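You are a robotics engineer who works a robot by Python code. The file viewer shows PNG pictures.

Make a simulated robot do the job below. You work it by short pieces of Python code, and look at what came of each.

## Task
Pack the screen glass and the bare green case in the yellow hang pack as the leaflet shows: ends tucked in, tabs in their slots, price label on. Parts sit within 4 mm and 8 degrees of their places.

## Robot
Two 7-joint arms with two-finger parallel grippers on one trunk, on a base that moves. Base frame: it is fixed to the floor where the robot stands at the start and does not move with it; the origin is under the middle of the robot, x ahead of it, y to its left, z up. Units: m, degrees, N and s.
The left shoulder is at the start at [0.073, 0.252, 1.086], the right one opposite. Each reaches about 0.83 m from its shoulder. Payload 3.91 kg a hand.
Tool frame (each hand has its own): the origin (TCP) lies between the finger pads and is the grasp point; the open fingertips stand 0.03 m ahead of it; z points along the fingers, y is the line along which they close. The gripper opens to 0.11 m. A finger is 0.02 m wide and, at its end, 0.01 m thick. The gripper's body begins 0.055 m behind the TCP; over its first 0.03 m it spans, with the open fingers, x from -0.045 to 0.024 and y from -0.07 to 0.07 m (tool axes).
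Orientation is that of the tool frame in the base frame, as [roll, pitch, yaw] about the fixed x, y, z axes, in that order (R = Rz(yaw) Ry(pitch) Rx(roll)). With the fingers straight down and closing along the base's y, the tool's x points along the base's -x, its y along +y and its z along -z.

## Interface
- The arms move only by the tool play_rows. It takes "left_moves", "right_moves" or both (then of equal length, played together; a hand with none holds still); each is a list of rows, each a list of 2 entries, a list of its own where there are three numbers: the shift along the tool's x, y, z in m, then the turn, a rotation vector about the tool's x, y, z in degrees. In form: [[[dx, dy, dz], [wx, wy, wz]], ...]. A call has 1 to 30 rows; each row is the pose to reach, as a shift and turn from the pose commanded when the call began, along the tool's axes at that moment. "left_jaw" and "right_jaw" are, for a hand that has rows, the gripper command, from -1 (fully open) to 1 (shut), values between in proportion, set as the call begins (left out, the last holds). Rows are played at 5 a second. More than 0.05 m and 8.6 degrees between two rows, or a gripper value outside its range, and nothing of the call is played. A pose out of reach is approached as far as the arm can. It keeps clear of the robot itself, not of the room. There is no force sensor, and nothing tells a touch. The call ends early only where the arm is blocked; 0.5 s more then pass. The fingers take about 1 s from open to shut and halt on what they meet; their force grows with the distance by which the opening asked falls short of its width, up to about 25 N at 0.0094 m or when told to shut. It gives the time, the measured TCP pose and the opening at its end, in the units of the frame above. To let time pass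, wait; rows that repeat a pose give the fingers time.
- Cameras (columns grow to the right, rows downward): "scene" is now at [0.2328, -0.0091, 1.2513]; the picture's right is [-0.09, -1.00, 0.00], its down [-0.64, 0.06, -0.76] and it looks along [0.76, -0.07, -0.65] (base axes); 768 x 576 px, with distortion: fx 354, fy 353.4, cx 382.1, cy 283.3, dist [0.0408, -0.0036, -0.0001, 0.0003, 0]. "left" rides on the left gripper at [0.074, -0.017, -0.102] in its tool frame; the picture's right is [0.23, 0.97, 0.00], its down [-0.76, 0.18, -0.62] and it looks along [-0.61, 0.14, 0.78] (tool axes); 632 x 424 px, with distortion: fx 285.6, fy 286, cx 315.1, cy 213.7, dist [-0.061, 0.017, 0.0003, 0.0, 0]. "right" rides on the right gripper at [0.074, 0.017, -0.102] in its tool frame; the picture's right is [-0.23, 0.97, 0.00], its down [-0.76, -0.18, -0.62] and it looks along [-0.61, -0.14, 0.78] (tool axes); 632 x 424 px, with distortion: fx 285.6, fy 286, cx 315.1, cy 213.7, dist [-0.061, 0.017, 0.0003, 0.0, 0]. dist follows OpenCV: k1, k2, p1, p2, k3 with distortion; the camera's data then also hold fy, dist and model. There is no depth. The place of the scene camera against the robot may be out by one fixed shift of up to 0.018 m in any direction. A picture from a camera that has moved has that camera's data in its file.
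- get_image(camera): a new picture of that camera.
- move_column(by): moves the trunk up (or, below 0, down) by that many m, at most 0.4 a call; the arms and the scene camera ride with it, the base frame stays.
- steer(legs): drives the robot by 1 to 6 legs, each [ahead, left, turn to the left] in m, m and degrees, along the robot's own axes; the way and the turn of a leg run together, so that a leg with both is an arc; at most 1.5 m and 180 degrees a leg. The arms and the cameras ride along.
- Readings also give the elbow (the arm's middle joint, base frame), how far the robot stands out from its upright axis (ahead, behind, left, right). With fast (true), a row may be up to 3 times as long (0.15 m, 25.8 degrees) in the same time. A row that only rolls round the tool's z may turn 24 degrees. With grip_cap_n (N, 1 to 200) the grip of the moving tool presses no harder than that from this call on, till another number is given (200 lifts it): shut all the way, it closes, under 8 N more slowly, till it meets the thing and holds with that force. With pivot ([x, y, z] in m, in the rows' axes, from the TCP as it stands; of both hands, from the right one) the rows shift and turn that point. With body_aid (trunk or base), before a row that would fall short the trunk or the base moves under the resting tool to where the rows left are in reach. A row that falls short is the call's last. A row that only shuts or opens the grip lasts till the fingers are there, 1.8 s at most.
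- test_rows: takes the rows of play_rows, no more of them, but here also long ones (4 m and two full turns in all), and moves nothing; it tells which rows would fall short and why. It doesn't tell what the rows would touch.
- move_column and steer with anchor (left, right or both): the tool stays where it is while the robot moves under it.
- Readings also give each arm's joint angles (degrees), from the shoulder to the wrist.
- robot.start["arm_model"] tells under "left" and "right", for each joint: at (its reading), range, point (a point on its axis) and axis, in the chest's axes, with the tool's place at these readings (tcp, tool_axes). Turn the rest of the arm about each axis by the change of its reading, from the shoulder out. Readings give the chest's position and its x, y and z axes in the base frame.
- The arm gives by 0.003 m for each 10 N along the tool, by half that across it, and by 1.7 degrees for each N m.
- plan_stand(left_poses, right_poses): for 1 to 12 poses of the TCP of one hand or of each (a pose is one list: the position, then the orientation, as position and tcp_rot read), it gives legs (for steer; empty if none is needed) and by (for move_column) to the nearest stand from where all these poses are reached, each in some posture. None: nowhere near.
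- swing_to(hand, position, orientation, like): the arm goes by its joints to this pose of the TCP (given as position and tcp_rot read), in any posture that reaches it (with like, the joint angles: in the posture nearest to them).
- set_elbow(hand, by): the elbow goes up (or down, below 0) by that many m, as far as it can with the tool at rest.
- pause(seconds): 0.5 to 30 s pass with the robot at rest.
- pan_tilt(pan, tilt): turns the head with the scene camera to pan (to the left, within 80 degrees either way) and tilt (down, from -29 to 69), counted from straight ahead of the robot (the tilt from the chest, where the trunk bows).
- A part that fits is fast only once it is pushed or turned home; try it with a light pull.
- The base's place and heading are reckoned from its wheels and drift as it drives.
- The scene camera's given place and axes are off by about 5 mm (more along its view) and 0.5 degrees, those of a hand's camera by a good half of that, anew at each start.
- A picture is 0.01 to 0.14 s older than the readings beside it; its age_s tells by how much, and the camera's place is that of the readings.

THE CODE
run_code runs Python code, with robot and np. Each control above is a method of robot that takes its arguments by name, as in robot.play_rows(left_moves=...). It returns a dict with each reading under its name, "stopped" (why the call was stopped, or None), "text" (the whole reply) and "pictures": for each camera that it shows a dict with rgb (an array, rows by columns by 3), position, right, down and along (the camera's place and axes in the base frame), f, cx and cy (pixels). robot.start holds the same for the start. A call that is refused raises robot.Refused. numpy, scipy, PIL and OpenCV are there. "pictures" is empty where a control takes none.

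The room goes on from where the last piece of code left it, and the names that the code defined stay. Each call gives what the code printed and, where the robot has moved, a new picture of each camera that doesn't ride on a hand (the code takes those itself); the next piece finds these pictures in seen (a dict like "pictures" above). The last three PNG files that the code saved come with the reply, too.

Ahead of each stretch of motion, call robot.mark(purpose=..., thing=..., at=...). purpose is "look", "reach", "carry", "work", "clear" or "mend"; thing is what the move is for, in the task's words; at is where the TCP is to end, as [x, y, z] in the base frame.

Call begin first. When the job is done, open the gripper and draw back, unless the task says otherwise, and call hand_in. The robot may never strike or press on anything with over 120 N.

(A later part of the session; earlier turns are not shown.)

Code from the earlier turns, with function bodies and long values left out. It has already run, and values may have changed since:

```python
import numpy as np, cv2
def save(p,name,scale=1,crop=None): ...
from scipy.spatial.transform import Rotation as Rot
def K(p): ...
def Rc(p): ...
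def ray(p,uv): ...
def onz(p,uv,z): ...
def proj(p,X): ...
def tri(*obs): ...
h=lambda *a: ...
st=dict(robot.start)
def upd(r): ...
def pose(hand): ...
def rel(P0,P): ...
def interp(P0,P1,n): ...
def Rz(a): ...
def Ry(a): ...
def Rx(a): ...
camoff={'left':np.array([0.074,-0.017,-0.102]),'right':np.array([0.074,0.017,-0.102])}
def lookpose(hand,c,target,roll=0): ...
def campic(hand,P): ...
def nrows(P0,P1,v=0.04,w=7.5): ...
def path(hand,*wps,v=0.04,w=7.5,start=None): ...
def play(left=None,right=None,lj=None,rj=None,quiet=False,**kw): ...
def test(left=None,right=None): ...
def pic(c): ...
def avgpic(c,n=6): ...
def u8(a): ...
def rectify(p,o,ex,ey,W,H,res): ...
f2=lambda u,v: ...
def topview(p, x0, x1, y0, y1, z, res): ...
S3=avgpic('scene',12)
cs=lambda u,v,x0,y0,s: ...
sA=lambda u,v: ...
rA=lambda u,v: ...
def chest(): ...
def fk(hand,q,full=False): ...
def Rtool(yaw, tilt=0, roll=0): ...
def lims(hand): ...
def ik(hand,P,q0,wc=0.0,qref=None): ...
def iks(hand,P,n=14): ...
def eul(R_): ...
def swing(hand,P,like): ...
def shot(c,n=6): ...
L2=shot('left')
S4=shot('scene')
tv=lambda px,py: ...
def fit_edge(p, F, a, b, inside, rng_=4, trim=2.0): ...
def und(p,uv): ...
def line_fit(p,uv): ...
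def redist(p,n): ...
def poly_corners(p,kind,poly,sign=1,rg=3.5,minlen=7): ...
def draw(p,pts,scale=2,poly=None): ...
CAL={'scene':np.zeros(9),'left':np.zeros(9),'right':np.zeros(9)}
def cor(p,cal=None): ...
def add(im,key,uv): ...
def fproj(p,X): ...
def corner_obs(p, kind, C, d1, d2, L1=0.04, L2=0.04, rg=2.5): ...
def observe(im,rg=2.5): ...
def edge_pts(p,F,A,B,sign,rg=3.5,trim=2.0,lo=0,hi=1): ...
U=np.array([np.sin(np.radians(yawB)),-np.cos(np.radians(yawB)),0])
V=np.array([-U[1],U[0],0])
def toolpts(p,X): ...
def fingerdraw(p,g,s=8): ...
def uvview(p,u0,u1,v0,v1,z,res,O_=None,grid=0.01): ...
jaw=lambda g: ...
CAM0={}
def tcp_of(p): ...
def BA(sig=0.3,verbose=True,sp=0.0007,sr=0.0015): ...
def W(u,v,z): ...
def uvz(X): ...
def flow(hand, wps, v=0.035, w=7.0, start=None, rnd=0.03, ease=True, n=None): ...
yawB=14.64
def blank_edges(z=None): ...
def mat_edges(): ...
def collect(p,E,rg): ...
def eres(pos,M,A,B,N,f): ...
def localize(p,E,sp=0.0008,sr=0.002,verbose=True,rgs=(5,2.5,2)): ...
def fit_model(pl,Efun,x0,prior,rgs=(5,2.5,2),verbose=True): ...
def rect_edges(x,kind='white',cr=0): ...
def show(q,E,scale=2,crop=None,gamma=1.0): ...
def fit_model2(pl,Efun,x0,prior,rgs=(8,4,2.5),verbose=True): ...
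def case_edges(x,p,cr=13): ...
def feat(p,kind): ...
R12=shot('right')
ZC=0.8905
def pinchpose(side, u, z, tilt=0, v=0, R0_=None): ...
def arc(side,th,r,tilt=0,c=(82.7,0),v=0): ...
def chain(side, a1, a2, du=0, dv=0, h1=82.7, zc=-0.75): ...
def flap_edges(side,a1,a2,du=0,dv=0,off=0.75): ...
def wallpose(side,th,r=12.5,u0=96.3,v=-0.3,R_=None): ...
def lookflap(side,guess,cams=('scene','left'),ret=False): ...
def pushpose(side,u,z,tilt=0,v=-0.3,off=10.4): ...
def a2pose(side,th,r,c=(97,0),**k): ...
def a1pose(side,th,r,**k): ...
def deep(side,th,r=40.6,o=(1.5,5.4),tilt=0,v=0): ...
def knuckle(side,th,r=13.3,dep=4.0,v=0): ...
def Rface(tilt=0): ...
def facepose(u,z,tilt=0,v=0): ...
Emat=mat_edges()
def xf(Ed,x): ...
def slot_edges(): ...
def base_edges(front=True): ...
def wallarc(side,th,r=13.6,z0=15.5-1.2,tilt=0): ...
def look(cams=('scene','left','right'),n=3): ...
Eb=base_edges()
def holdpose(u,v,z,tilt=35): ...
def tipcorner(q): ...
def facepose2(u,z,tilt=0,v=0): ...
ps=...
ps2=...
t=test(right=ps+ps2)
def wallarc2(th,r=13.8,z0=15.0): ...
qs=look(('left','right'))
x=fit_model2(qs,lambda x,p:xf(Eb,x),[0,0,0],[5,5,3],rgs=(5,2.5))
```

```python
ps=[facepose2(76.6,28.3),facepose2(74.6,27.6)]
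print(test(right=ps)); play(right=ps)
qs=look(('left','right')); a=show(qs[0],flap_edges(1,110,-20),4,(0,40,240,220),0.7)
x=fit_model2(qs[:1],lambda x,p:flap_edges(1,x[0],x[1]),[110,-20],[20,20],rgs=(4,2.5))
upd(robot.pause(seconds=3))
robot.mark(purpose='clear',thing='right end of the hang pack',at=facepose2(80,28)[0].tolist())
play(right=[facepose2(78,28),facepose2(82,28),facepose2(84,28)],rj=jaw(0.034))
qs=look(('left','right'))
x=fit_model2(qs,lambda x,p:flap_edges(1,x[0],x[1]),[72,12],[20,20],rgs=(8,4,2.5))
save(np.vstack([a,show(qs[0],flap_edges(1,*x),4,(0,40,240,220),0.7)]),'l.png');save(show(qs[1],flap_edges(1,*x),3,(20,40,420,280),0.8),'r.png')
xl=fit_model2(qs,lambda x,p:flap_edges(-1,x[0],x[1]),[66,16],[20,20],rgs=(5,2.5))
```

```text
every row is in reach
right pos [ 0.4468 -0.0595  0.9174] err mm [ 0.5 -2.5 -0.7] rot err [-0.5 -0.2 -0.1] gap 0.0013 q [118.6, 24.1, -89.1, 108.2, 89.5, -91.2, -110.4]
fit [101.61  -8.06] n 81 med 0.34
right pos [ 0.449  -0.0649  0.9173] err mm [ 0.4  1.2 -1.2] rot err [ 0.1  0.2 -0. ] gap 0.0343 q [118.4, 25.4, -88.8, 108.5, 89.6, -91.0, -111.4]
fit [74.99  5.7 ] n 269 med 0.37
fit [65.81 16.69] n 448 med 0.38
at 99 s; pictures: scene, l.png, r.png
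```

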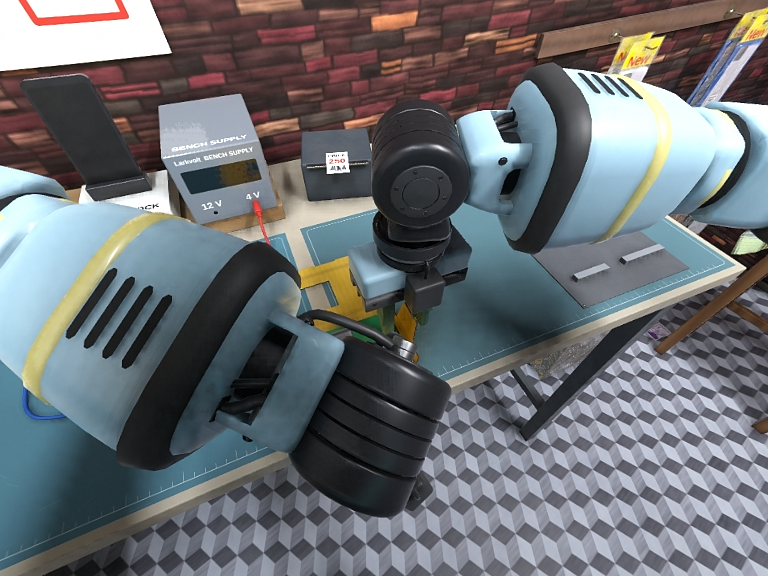

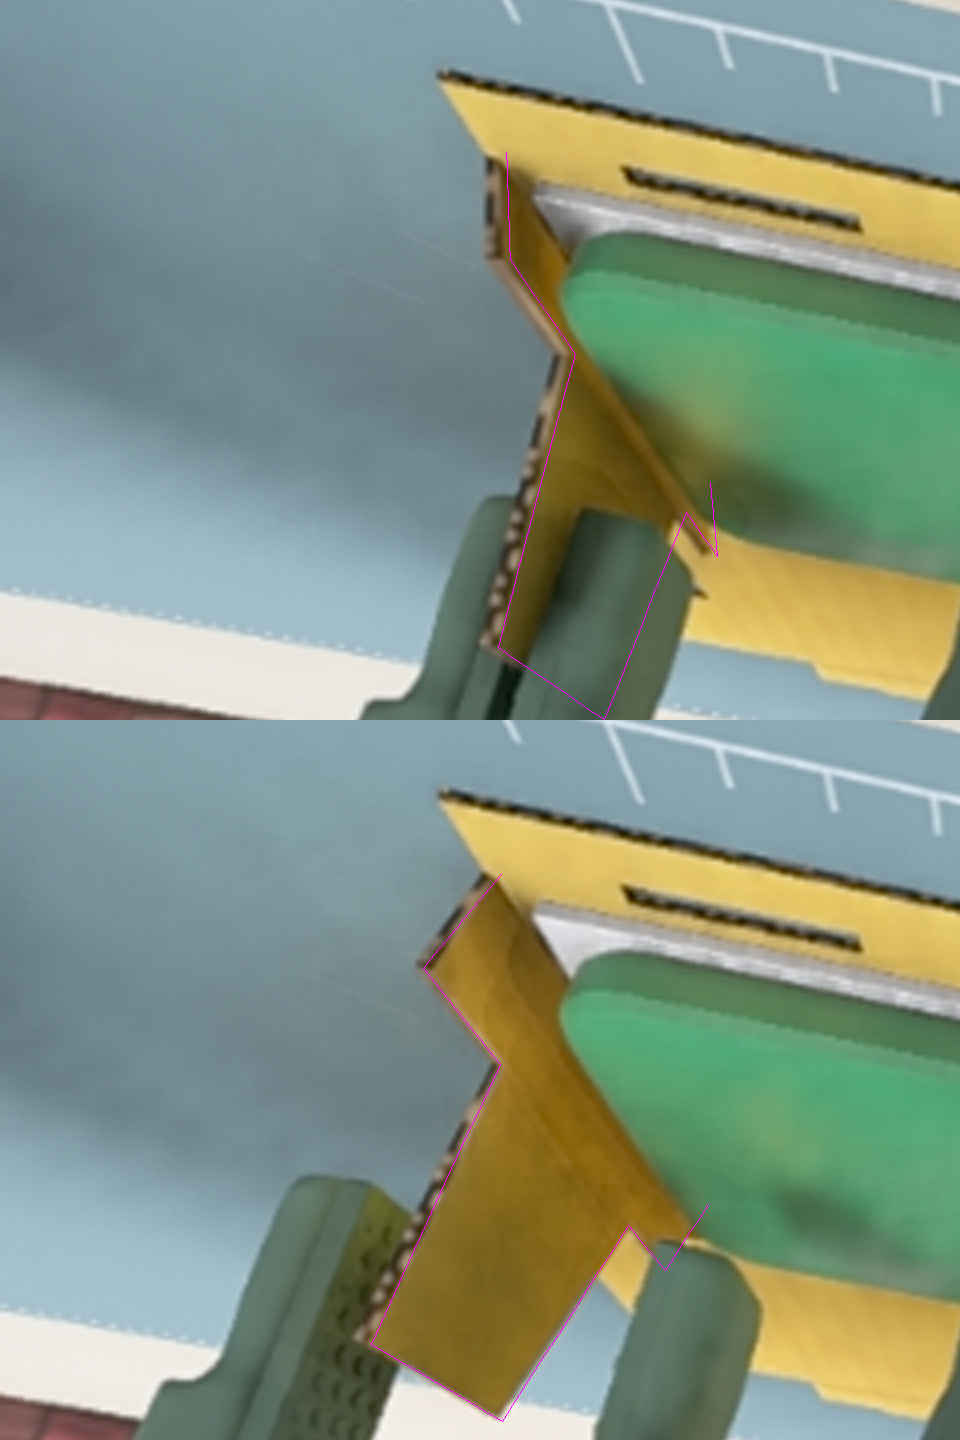

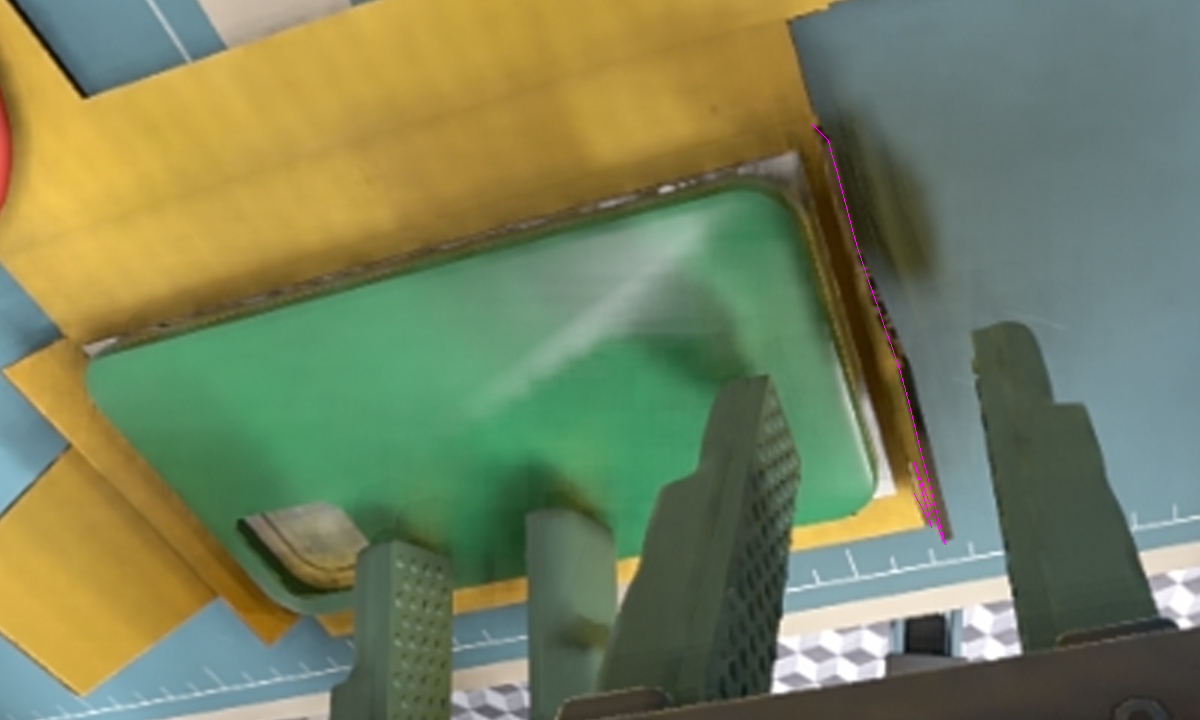

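```python
def edgepath(wall=98,s=20,phis=(90,108,126,143,158,170,179)):
    k=np.array([82.9+14.3*np.cos(np.radians(wall)),0.75+14.3*np.sin(np.radians(wall))])
    return [k+s*np.array([np.cos(p),np.sin(p)])+0.75*np.array([np.sin(p),-np.cos(p)]) for p in np.radians(phis)]
g=26
ep=[(96,30.5),(88,34)]+edgepath()+[(60.6,13.5),(60.5,12)]
ps=[facepose2(u-g/2,z) for u,z in ep]
t=test(right=ps);print(t); assert t.startswith('every')
robot.mark(purpose='work',thing='right end of the hang pack',at=ps[-1][0].tolist())
play(right=ps,rj=jaw(g/1000))
qs=look(('left','right'))
x=fit_model2(qs,lambda x,p:xf(Eb,x),[0,0,0],[5,5,3],rgs=(5,2.5))
save(show(qs[0],flap_edges(1,95,86),4,(40,40,340,220),0.7),'l.png');save(show(qs[1],flap_edges(1,95,86),3,(20,40,420,280),0.8),'r.png')
```

```text
every row is in reach
right pos [ 0.4398 -0.032   0.9051] err mm [ 0.4 -1.2  2.6] rot err [-0.6 -0.1 -0.3] gap 0.0265 q [117.0, 19.6, -89.6, 106.4, 87.7, -90.8, -107.6]
fit [0.3  0.31 0.09] n 848 med 0.22
at 102 s; pictures: scene, l.png, r.png
```

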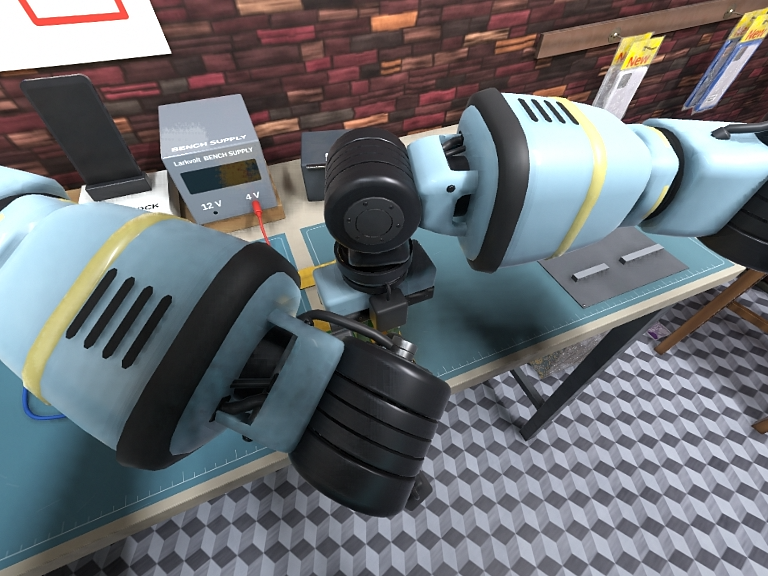

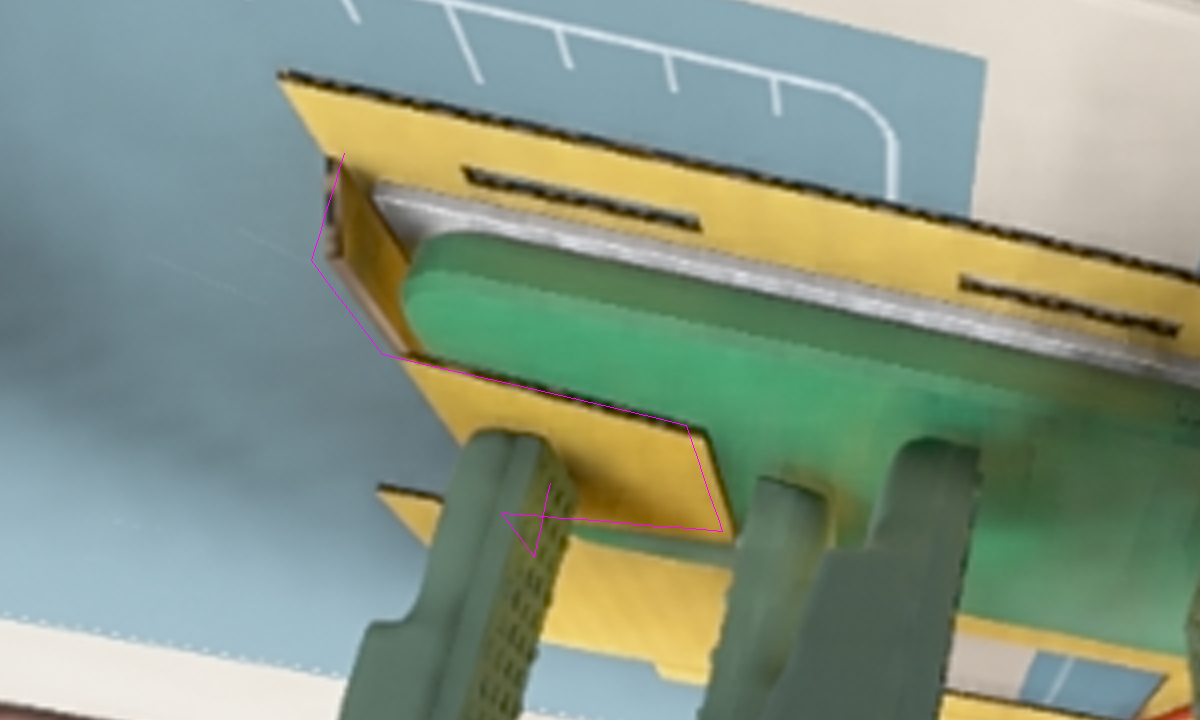

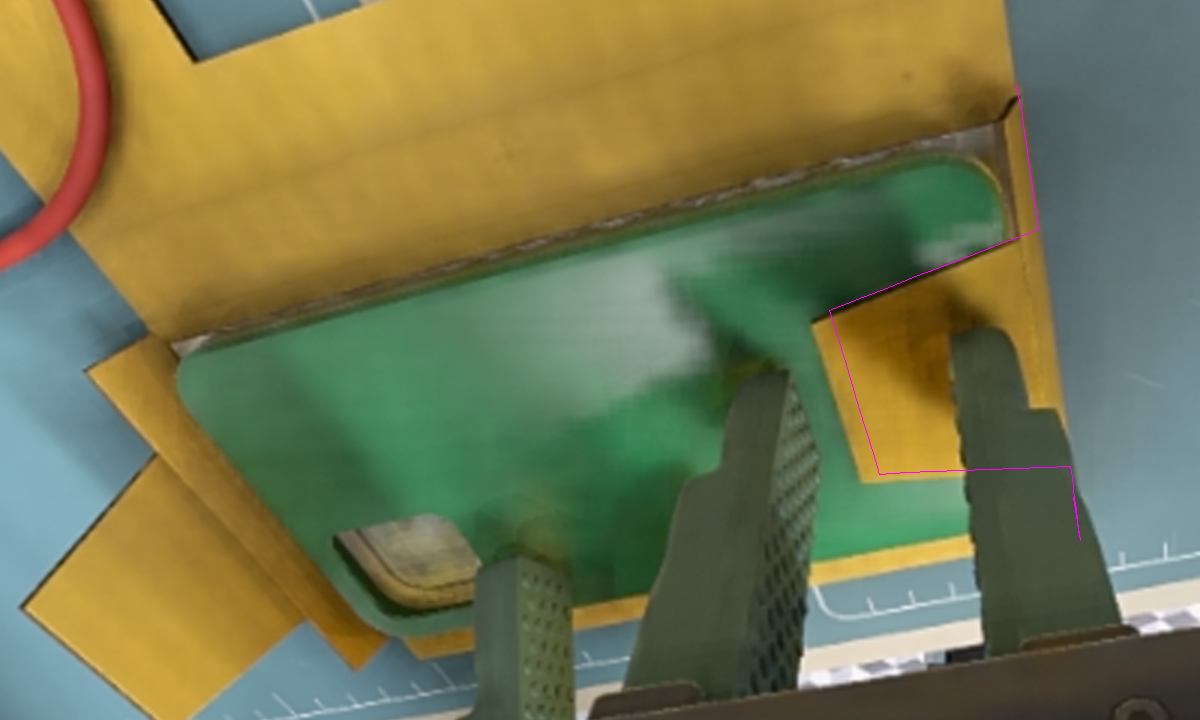

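```python
play(right=[facepose2(60.8-g/2,10.5),facepose2(61-g/2,9.5)])
psA=flow('left',[holdpose(-12,-27,40,37),holdpose(-50,-22,58,42),holdpose(-88,-14,58,45),holdpose(-88,-14,33,45)],v=0.022,rnd=0.012)
ep=[(92,34)]+edgepath(wall=96)+[(61.2,13.5),(61.2,12)]
psB=[holdpose(-(u-g/2),-14,z,45) for u,z in ep]
t=test(left=psA+psB);print(len(psA),t); assert t.startswith('every')
robot.mark(purpose='reach',thing='left end of the hang pack',at=psA[-1][0].tolist())
play(left=psA,lj=jaw(g/1000))
qs=look(('left','right'))
save(show(qs[0],flap_edges(-1,66,16),3,(120,60,520,300),0.7),'l.png');save(show(qs[1],[],3,(20,40,420,280),0.8),'r.png')
```

```text
right pos [ 0.4398 -0.0322  0.905 ] err mm [ 0.3 -0.9  5. ] rot err [-0.5 -0.1 -0.3] gap 0.0265 q [117.0, 19.7, -89.6, 106.4, 87.6, -90.7, -107.6]
8 every row is in reach
left pos [0.3764 0.0924 0.9219] err mm [-1.5 -0.8  0.1] rot err [0.1 0.  0. ] gap 0.026 q [138.5, 12.3, -114.1, 142.0, 59.5, -100.3, 145.4]
at 105 s; pictures: scene, l.png, r.png
```

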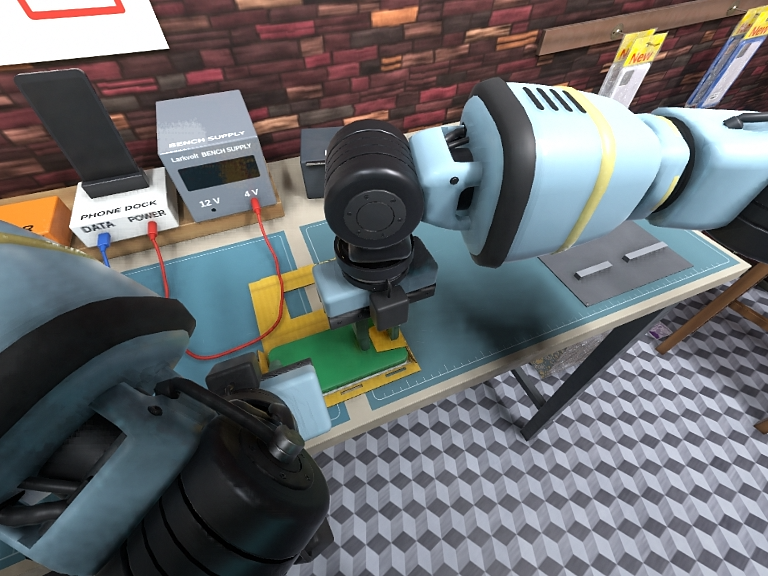

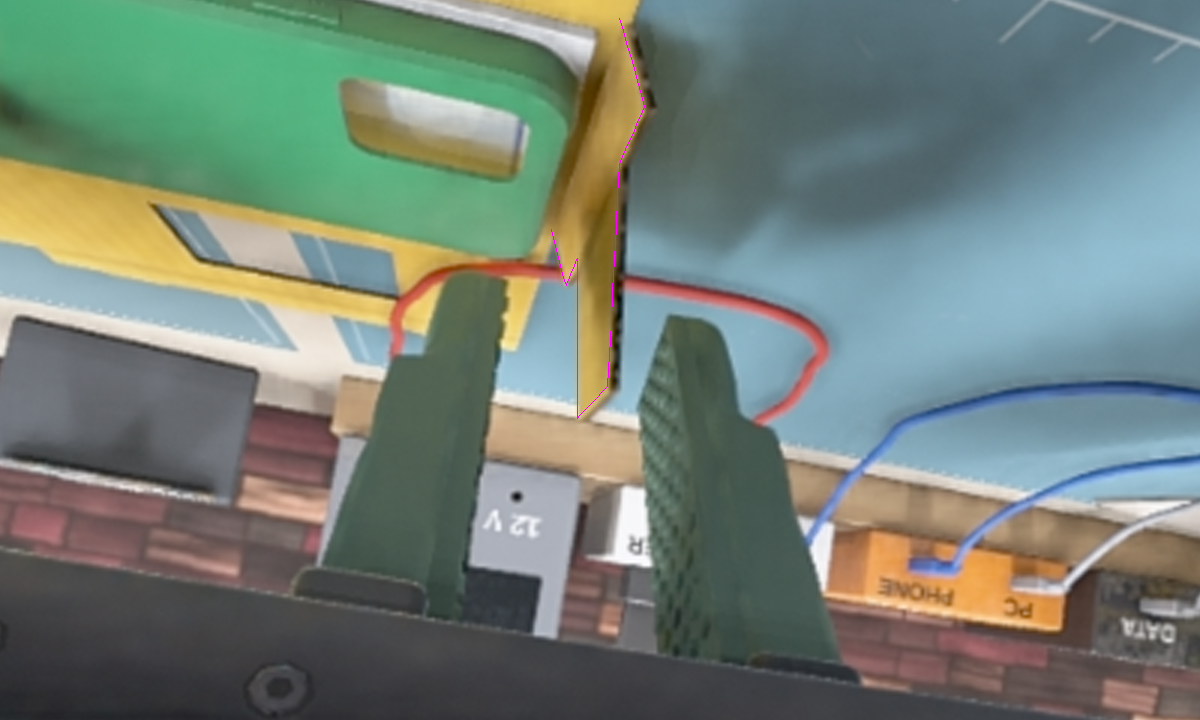

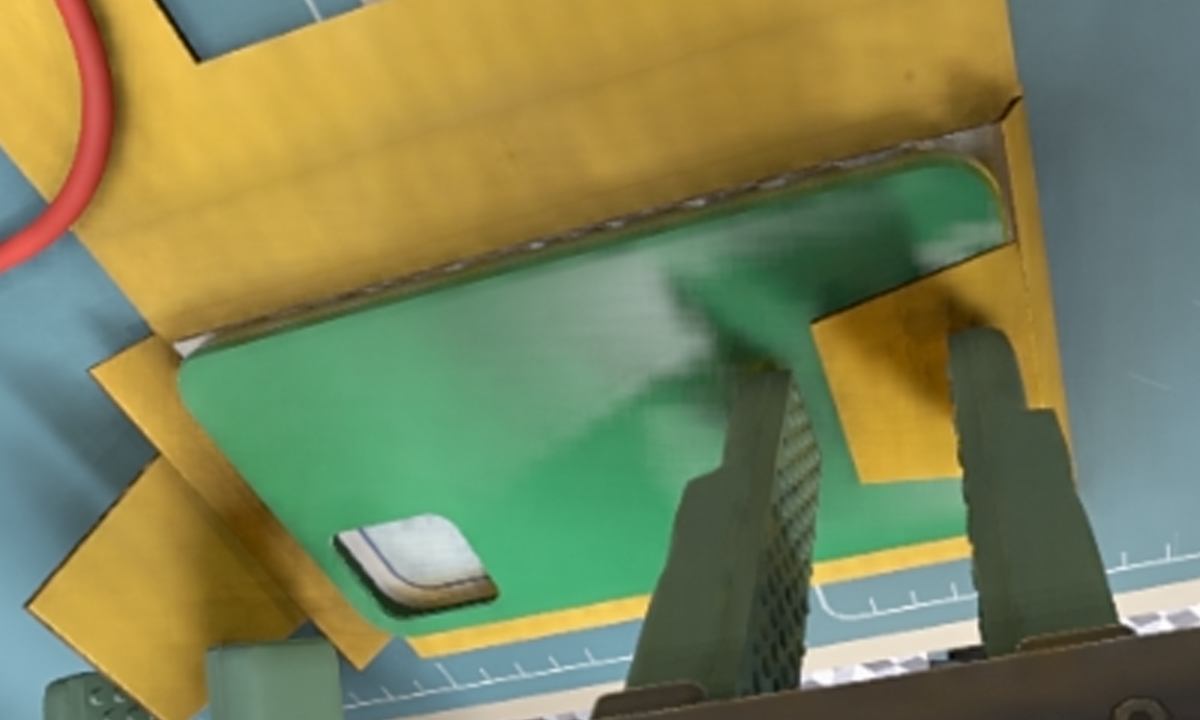

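```python
ep=[(92,34)]+edgepath(wall=94)+[(61.8,13.5),(61.8,12.3)]
psB=[holdpose(-(u-g/2),-14,z,45) for u,z in ep]
t=test(left=psB);print(t); assert t.startswith('every')
robot.mark(purpose='work',thing='left end of the hang pack',at=psB[-1][0].tolist())
play(left=psB)
qs=look(('left','right'))
x=fit_model2(qs,lambda x,p:xf(Eb,x),[0,0,0],[5,5,3],rgs=(5,2.5))
save(show(qs[0],flap_edges(-1,95,86),3,(120,60,520,300),0.7),'l.png');save(show(qs[1],flap_edges(-1,95,86),3,(20,40,420,280),0.8),'r.png')
```

```text
every row is in reach
left pos [0.388  0.0543 0.9034] err mm [ 0.2 -1.   2.3] rot err [ 0.2 -0.   0.1] gap 0.0264 q [135.4, 5.7, -114.3, 134.3, 59.0, -99.9, 145.2]
fit [-1.06  0.1  -0.51] n 942 med 0.6
at 107 s; pictures: scene, l.png, r.png
```

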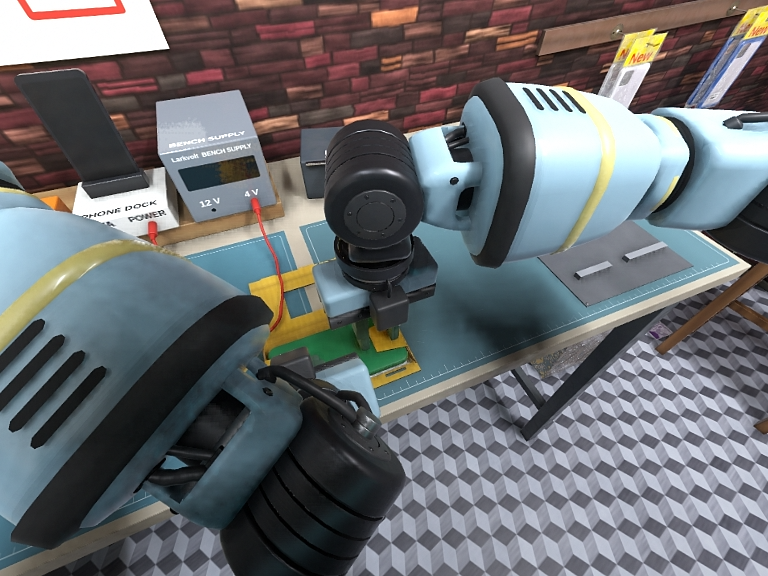

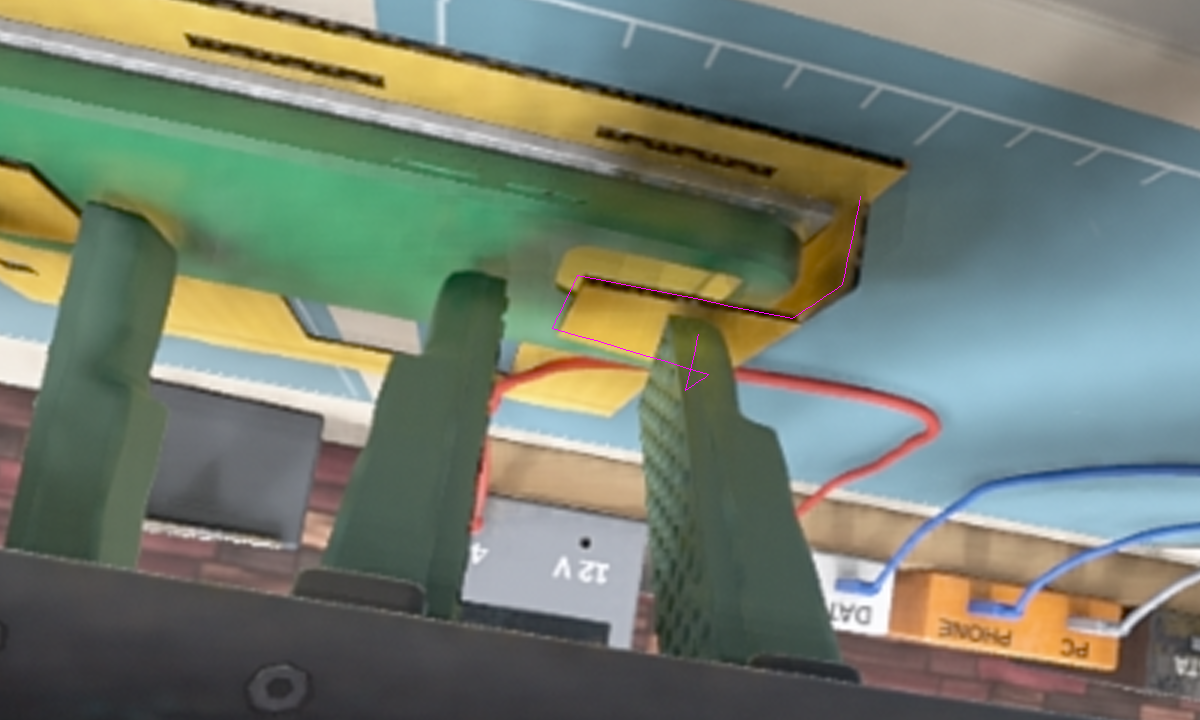

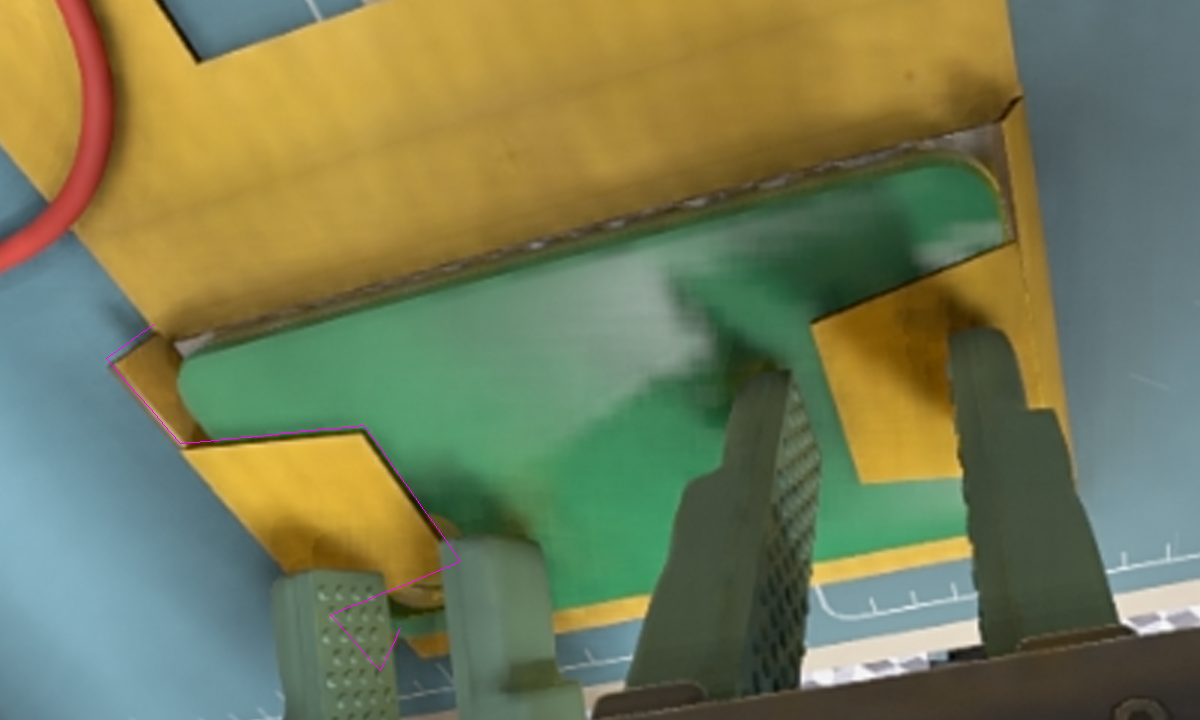

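```python
upd(robot.pause(seconds=15))
q3=localize(S3,Emat,sp=0.0003,sr=0.0006)
cT=lambda u,v:cs(u,v,285,105,10)
bl_,br_=onz(q3,[cT(215,878),cT(890,826)],0.8601); print('box bottom front',uvz(bl_),uvz(br_),np.degrees(np.arctan2((br_-bl_)[0],-(br_-bl_)[1])))
for z in(0.92,0.93,0.94):
    print(z,uvz(onz(q3,[cT(135,505),cT(875,435),cT(148,168),cT(812,128)],z)).tolist(),'label',uvz(onz(q3,[cT(400,587),cT(641,570),cT(619,360),cT(389,370)],z)).tolist())
qL=localize(shot('left'),Emat,sp=0.0003,sr=0.0006)
save(show(qL,[],8,(110,160,250,270),0.6),'l.png')
# height of the lead where it crosses the blank
q2=localize(L2,Emat,sp=0.0003,sr=0.0006); q4=localize(S4,Emat,sp=0.0003,sr=0.0006); q6=localize(R12,Emat,sp=0.0003,sr=0.0006)
rows=[np.hstack([rectify(q,W(-120,170,z),U,-V,0.12,0.13,0.0003) for q in(q2,q4,q6)]) for z in(0.863,0.867)]
save(np.vstack(rows),'t.png')
```

```text
scene n 1105 med 0.06 d [0.1 0.4 0.1] [-0.   -0.03 -0.02]
box bottom front [ 45.9 321.6  -1.6] [159.2 290.4  -1.6] -0.7489289908393078
0.92 [[48.0, 339.3, 58.3], [166.9, 312.8, 58.3], [78.0, 448.3, 58.3], [195.1, 415.9, 58.3]] label [[80.9, 299.9, 58.3], [117.7, 289.8, 58.3], [135.4, 352.0, 58.3], [98.2, 364.0, 58.3]]
0.93 [[45.6, 322.0, 68.3], [160.7, 296.3, 68.3], [74.6, 427.5, 68.3], [188.0, 396.2, 68.3]] label [[77.4, 283.9, 68.3], [113.1, 274.1, 68.3], [130.2, 334.3, 68.3], [94.2, 345.9, 68.3]]
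0.94 [[43.2, 304.7, 78.3], [154.6, 279.9, 78.3], [71.3, 406.8, 78.3], [180.9, 376.5, 78.3]] label [[74.0, 267.9, 78.3], [108.5, 258.4, 78.3], [125.1, 316.6, 78.3], [90.3, 327.8, 78.3]]
left n 746 med 0.08 d [-0.9  0.4 -1.7] [-0.02 -0.17 -0.01]
left n 474 med 0.08 d [ 0.  -0.1 -1.4] [-0.19  0.02 -0.02]
scene n 1067 med 0.06 d [0.2 0.2 0.1] [ 0.   -0.02 -0.02]
right n 413 med 0.08 d [ 0.8 -1.3 -0.1] [0.18 0.   0.01]
at 122 s; pictures: scene, l.png, t.png
```

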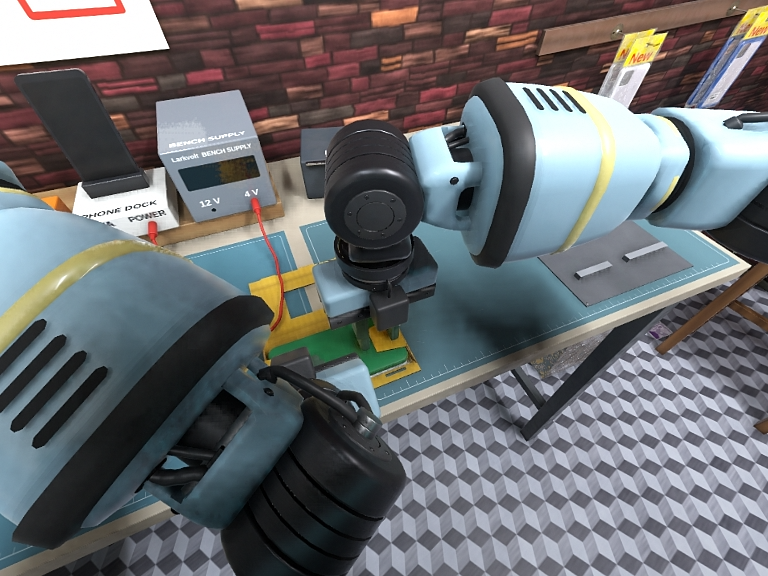

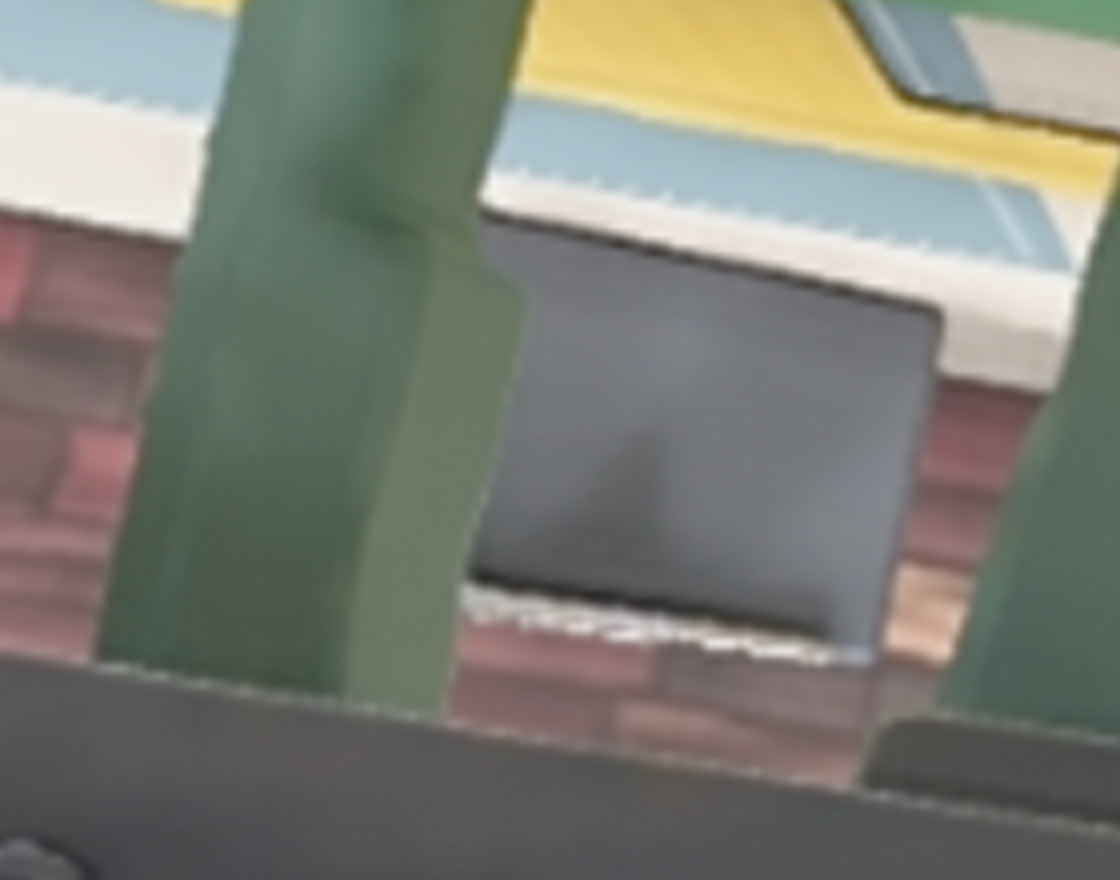

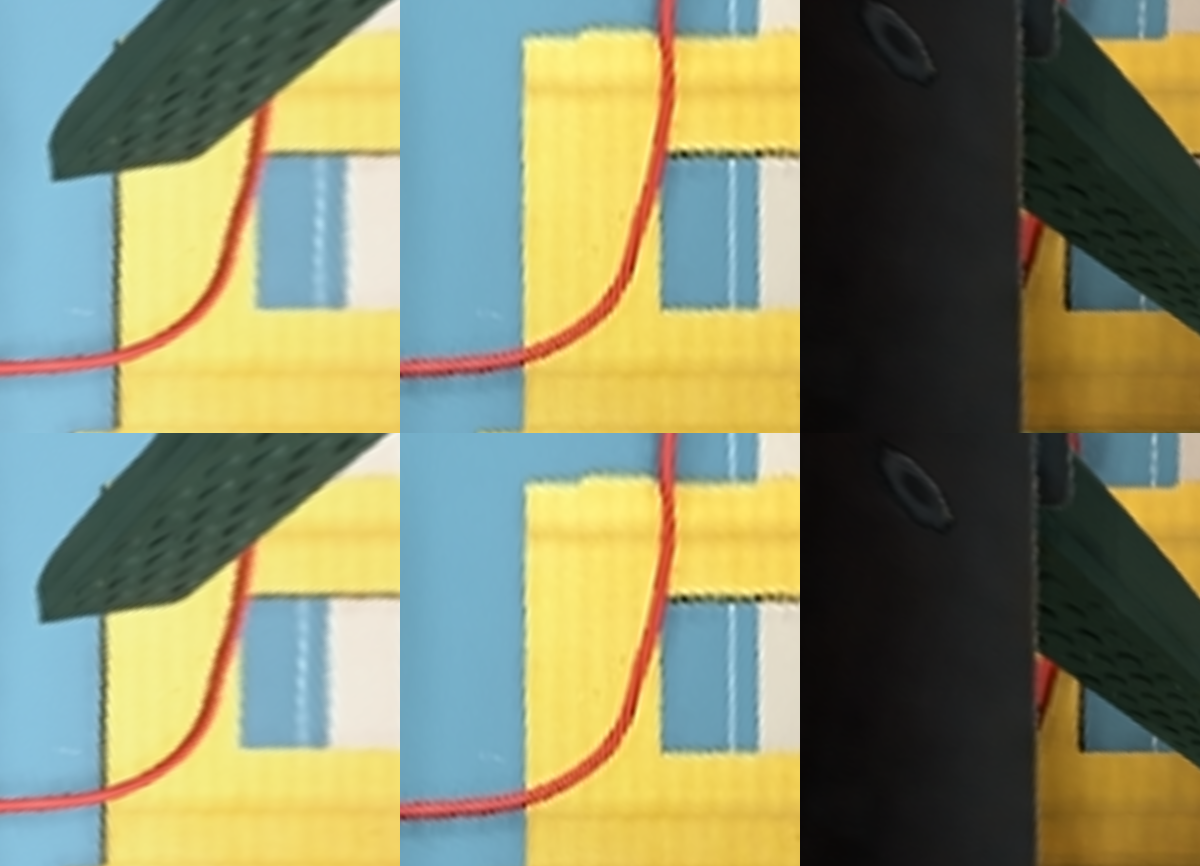

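```python
R195=Rtool(180+yawB)
def vpush(v,z,u=102,tilt=0,off=10.0):
    R_=Rtool(180+yawB,tilt); return W(u,v,ZC-0.03+z/1000)-R_@np.array([-off/1000,0,0.03]),R_
ps=flow('right',[facepose2(50,40),vpush(120,36,96),vpush(150.5,22),vpush(150.5,5)],v=0.028,rnd=0.015)
t=test(right=ps);print(len(ps),t); assert t.startswith('every')
robot.mark(purpose='reach',thing='front panel of the hang pack',at=vpush(146,0)[0].tolist())
play(right=ps,rj=jaw(0.005))
qs=look()
xr=fit_model2(qs[:2],lambda x,p:flap_edges(1,x[0],x[1]),[92,68],[20,20],rgs=(10,5,2.5))
save(show(qs[1],flap_edges(1,*xr),4,(0,20,300,220),0.7),'l.png');save(show(qs[2],Eb,2,None,0.8),'r.png')
```

```text
10 every row is in reach
right pos [ 0.6083 -0.0443  0.8955] err mm [-0.2 -1.4  0. ] rot err [-0.1 -0.  -0.2] gap 0.0061 q [118.1, 8.8, -89.9, 62.8, 88.5, -89.3, -140.6]
fit [96.18 61.38] n 249 med 0.58
at 124 s; pictures: scene, l.png, r.png
```

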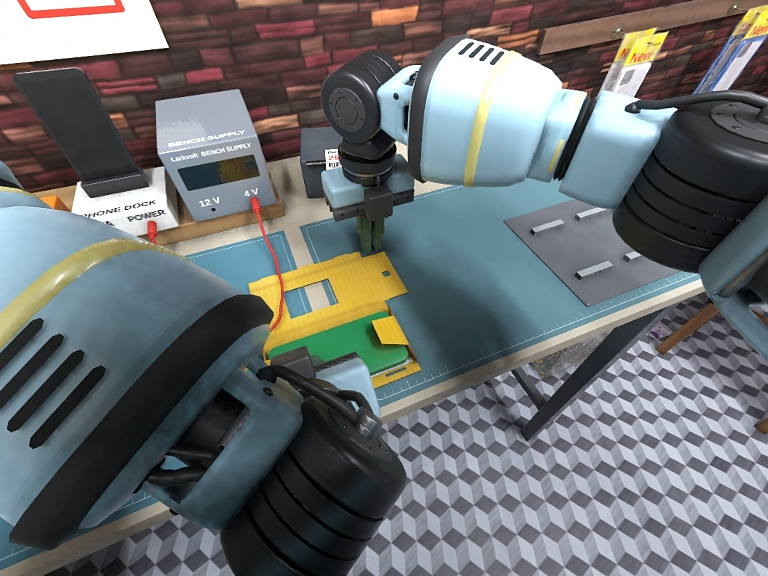

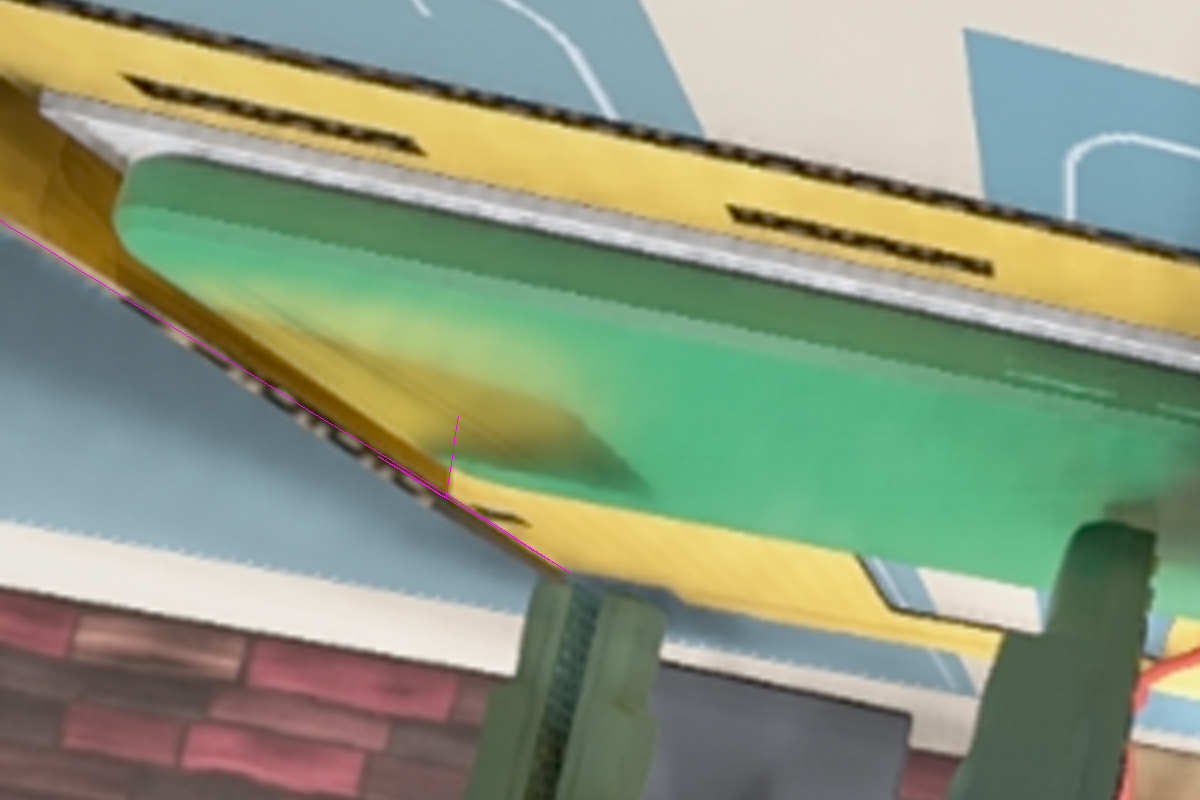

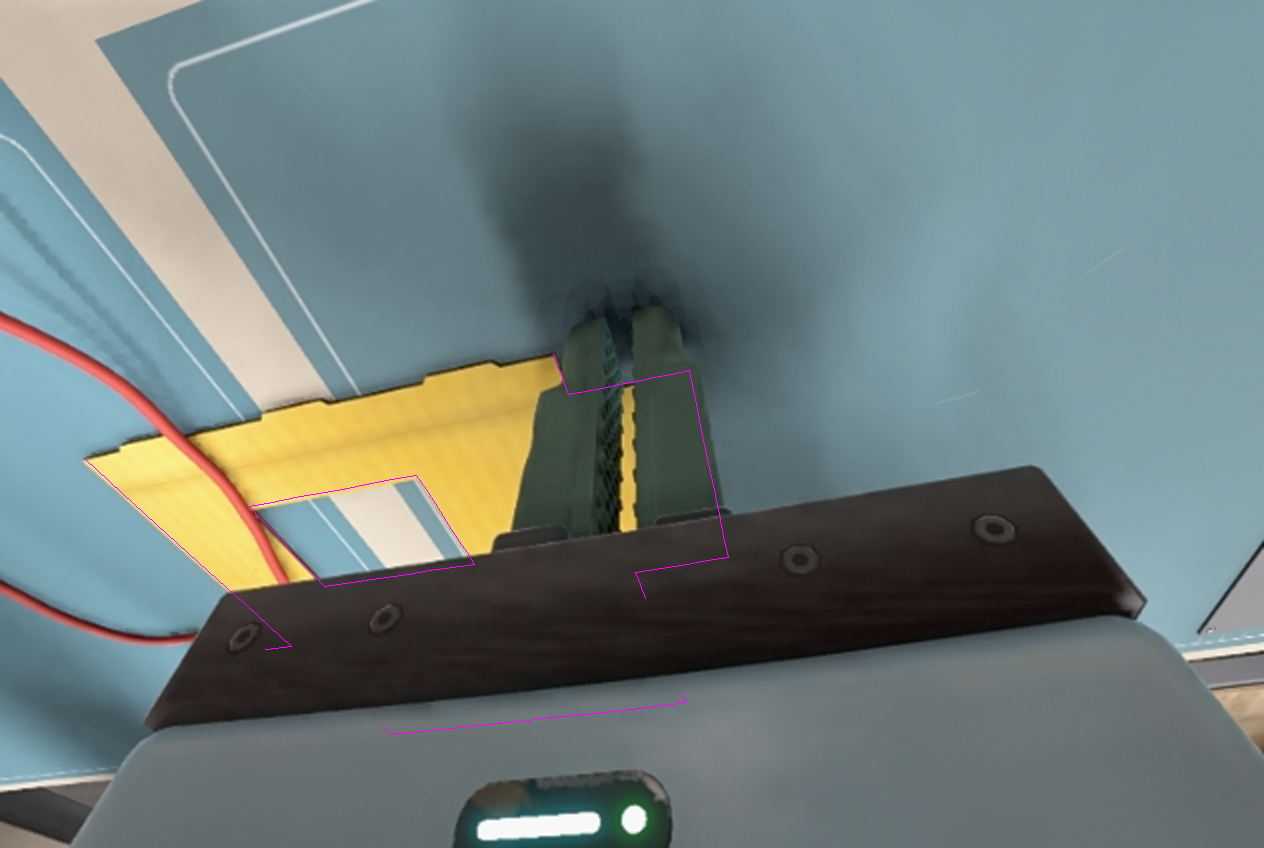

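```python
psA=flow('left',[holdpose(-47,-14,35,46),holdpose(-1,-13,36,50),holdpose(-0.5,-13,25,50)],v=0.014,rnd=0.008)
psB=[holdpose(u,v,z,50) for u,v,z in((0.5,-13,21),(1,-13,17),(1,-12.8,14),(1,-12.4,11.5),(1,-12.1,9.8),(1,-12.1,9.8))]
t=test(left=psA+psB);print(len(psA),t); assert t.startswith('every')
robot.mark(purpose='work',thing='both ends of the hang pack',at=psB[-1][0].tolist())
play(left=psA[:2]); play(left=psA[2:],lj=jaw(0.108))
play(psB,[vpush(*a) for a in((150.5,3),(150,1),(149.5,0),(149,-0.7),(148.5,-0.7),(148.5,-0.7))],lj=jaw(0.1045))
qa=look()
def vcorner(q):
    c=CAL[q['cam']]; M=Rc(q)@Rot.from_rotvec(c[3:6]).as_matrix().T; pos=q['position']-M@c[:3]
    R_=M@CAM0[q['cam']][1].T; return uvz(pos-R_@camoff[q['cam']]+R_@np.array([-0.0100,0,0.03]))
print(vcorner(qa[2])); x=fit_model2([qa[0],qa[2]],lambda x,p:xf(Eb,x),[0,0,0],[5,5,3],rgs=(5,2.5))
save(show(qa[1],[],2,None,0.7),'l.png');save(show(qa[2],[],7,(240,130,400,220),0.7),'r.png')
```

```text
8 every row is in reach
left pos [0.3882 0.0539 0.9161] err mm [ 0.4 -0.1 -0.2] rot err [0.2 0.2 0.3] gap 0.0263 q [136.8, 6.2, -112.1, 134.8, 60.8, -100.7, 144.3]
left pos [0.3995 0.0089 0.9118] err mm [ 0.8  0.7 -0.6] rot err [ 0.1 -0.2  0.1] gap 0.1085 q [135.8, -2.8, -112.5, 126.4, 59.7, -103.0, 144.9]
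left pos [0.401  0.0061 0.9013] err mm [ 1.1 -0.9  4.1] rot err [ 0.2 -1.   0.1] gap 0.1044 q [134.5, -4.1, -114.7, 125.3, 57.8, -102.7, 146.1]
right pos [ 0.6073 -0.0431  0.8911] err mm [0.8 0.3 1.3] rot err [-0.1 -0.1 -0.3] gap 0.006 q [117.5, 9.1, -90.0, 63.3, 88.1, -88.8, -140.2]
[104.4 147.7  -0.4]
fit [ 1.24 -1.37  0.8 ] n 433 med 0.31
at 128 s; pictures: scene, l.png, r.png
```

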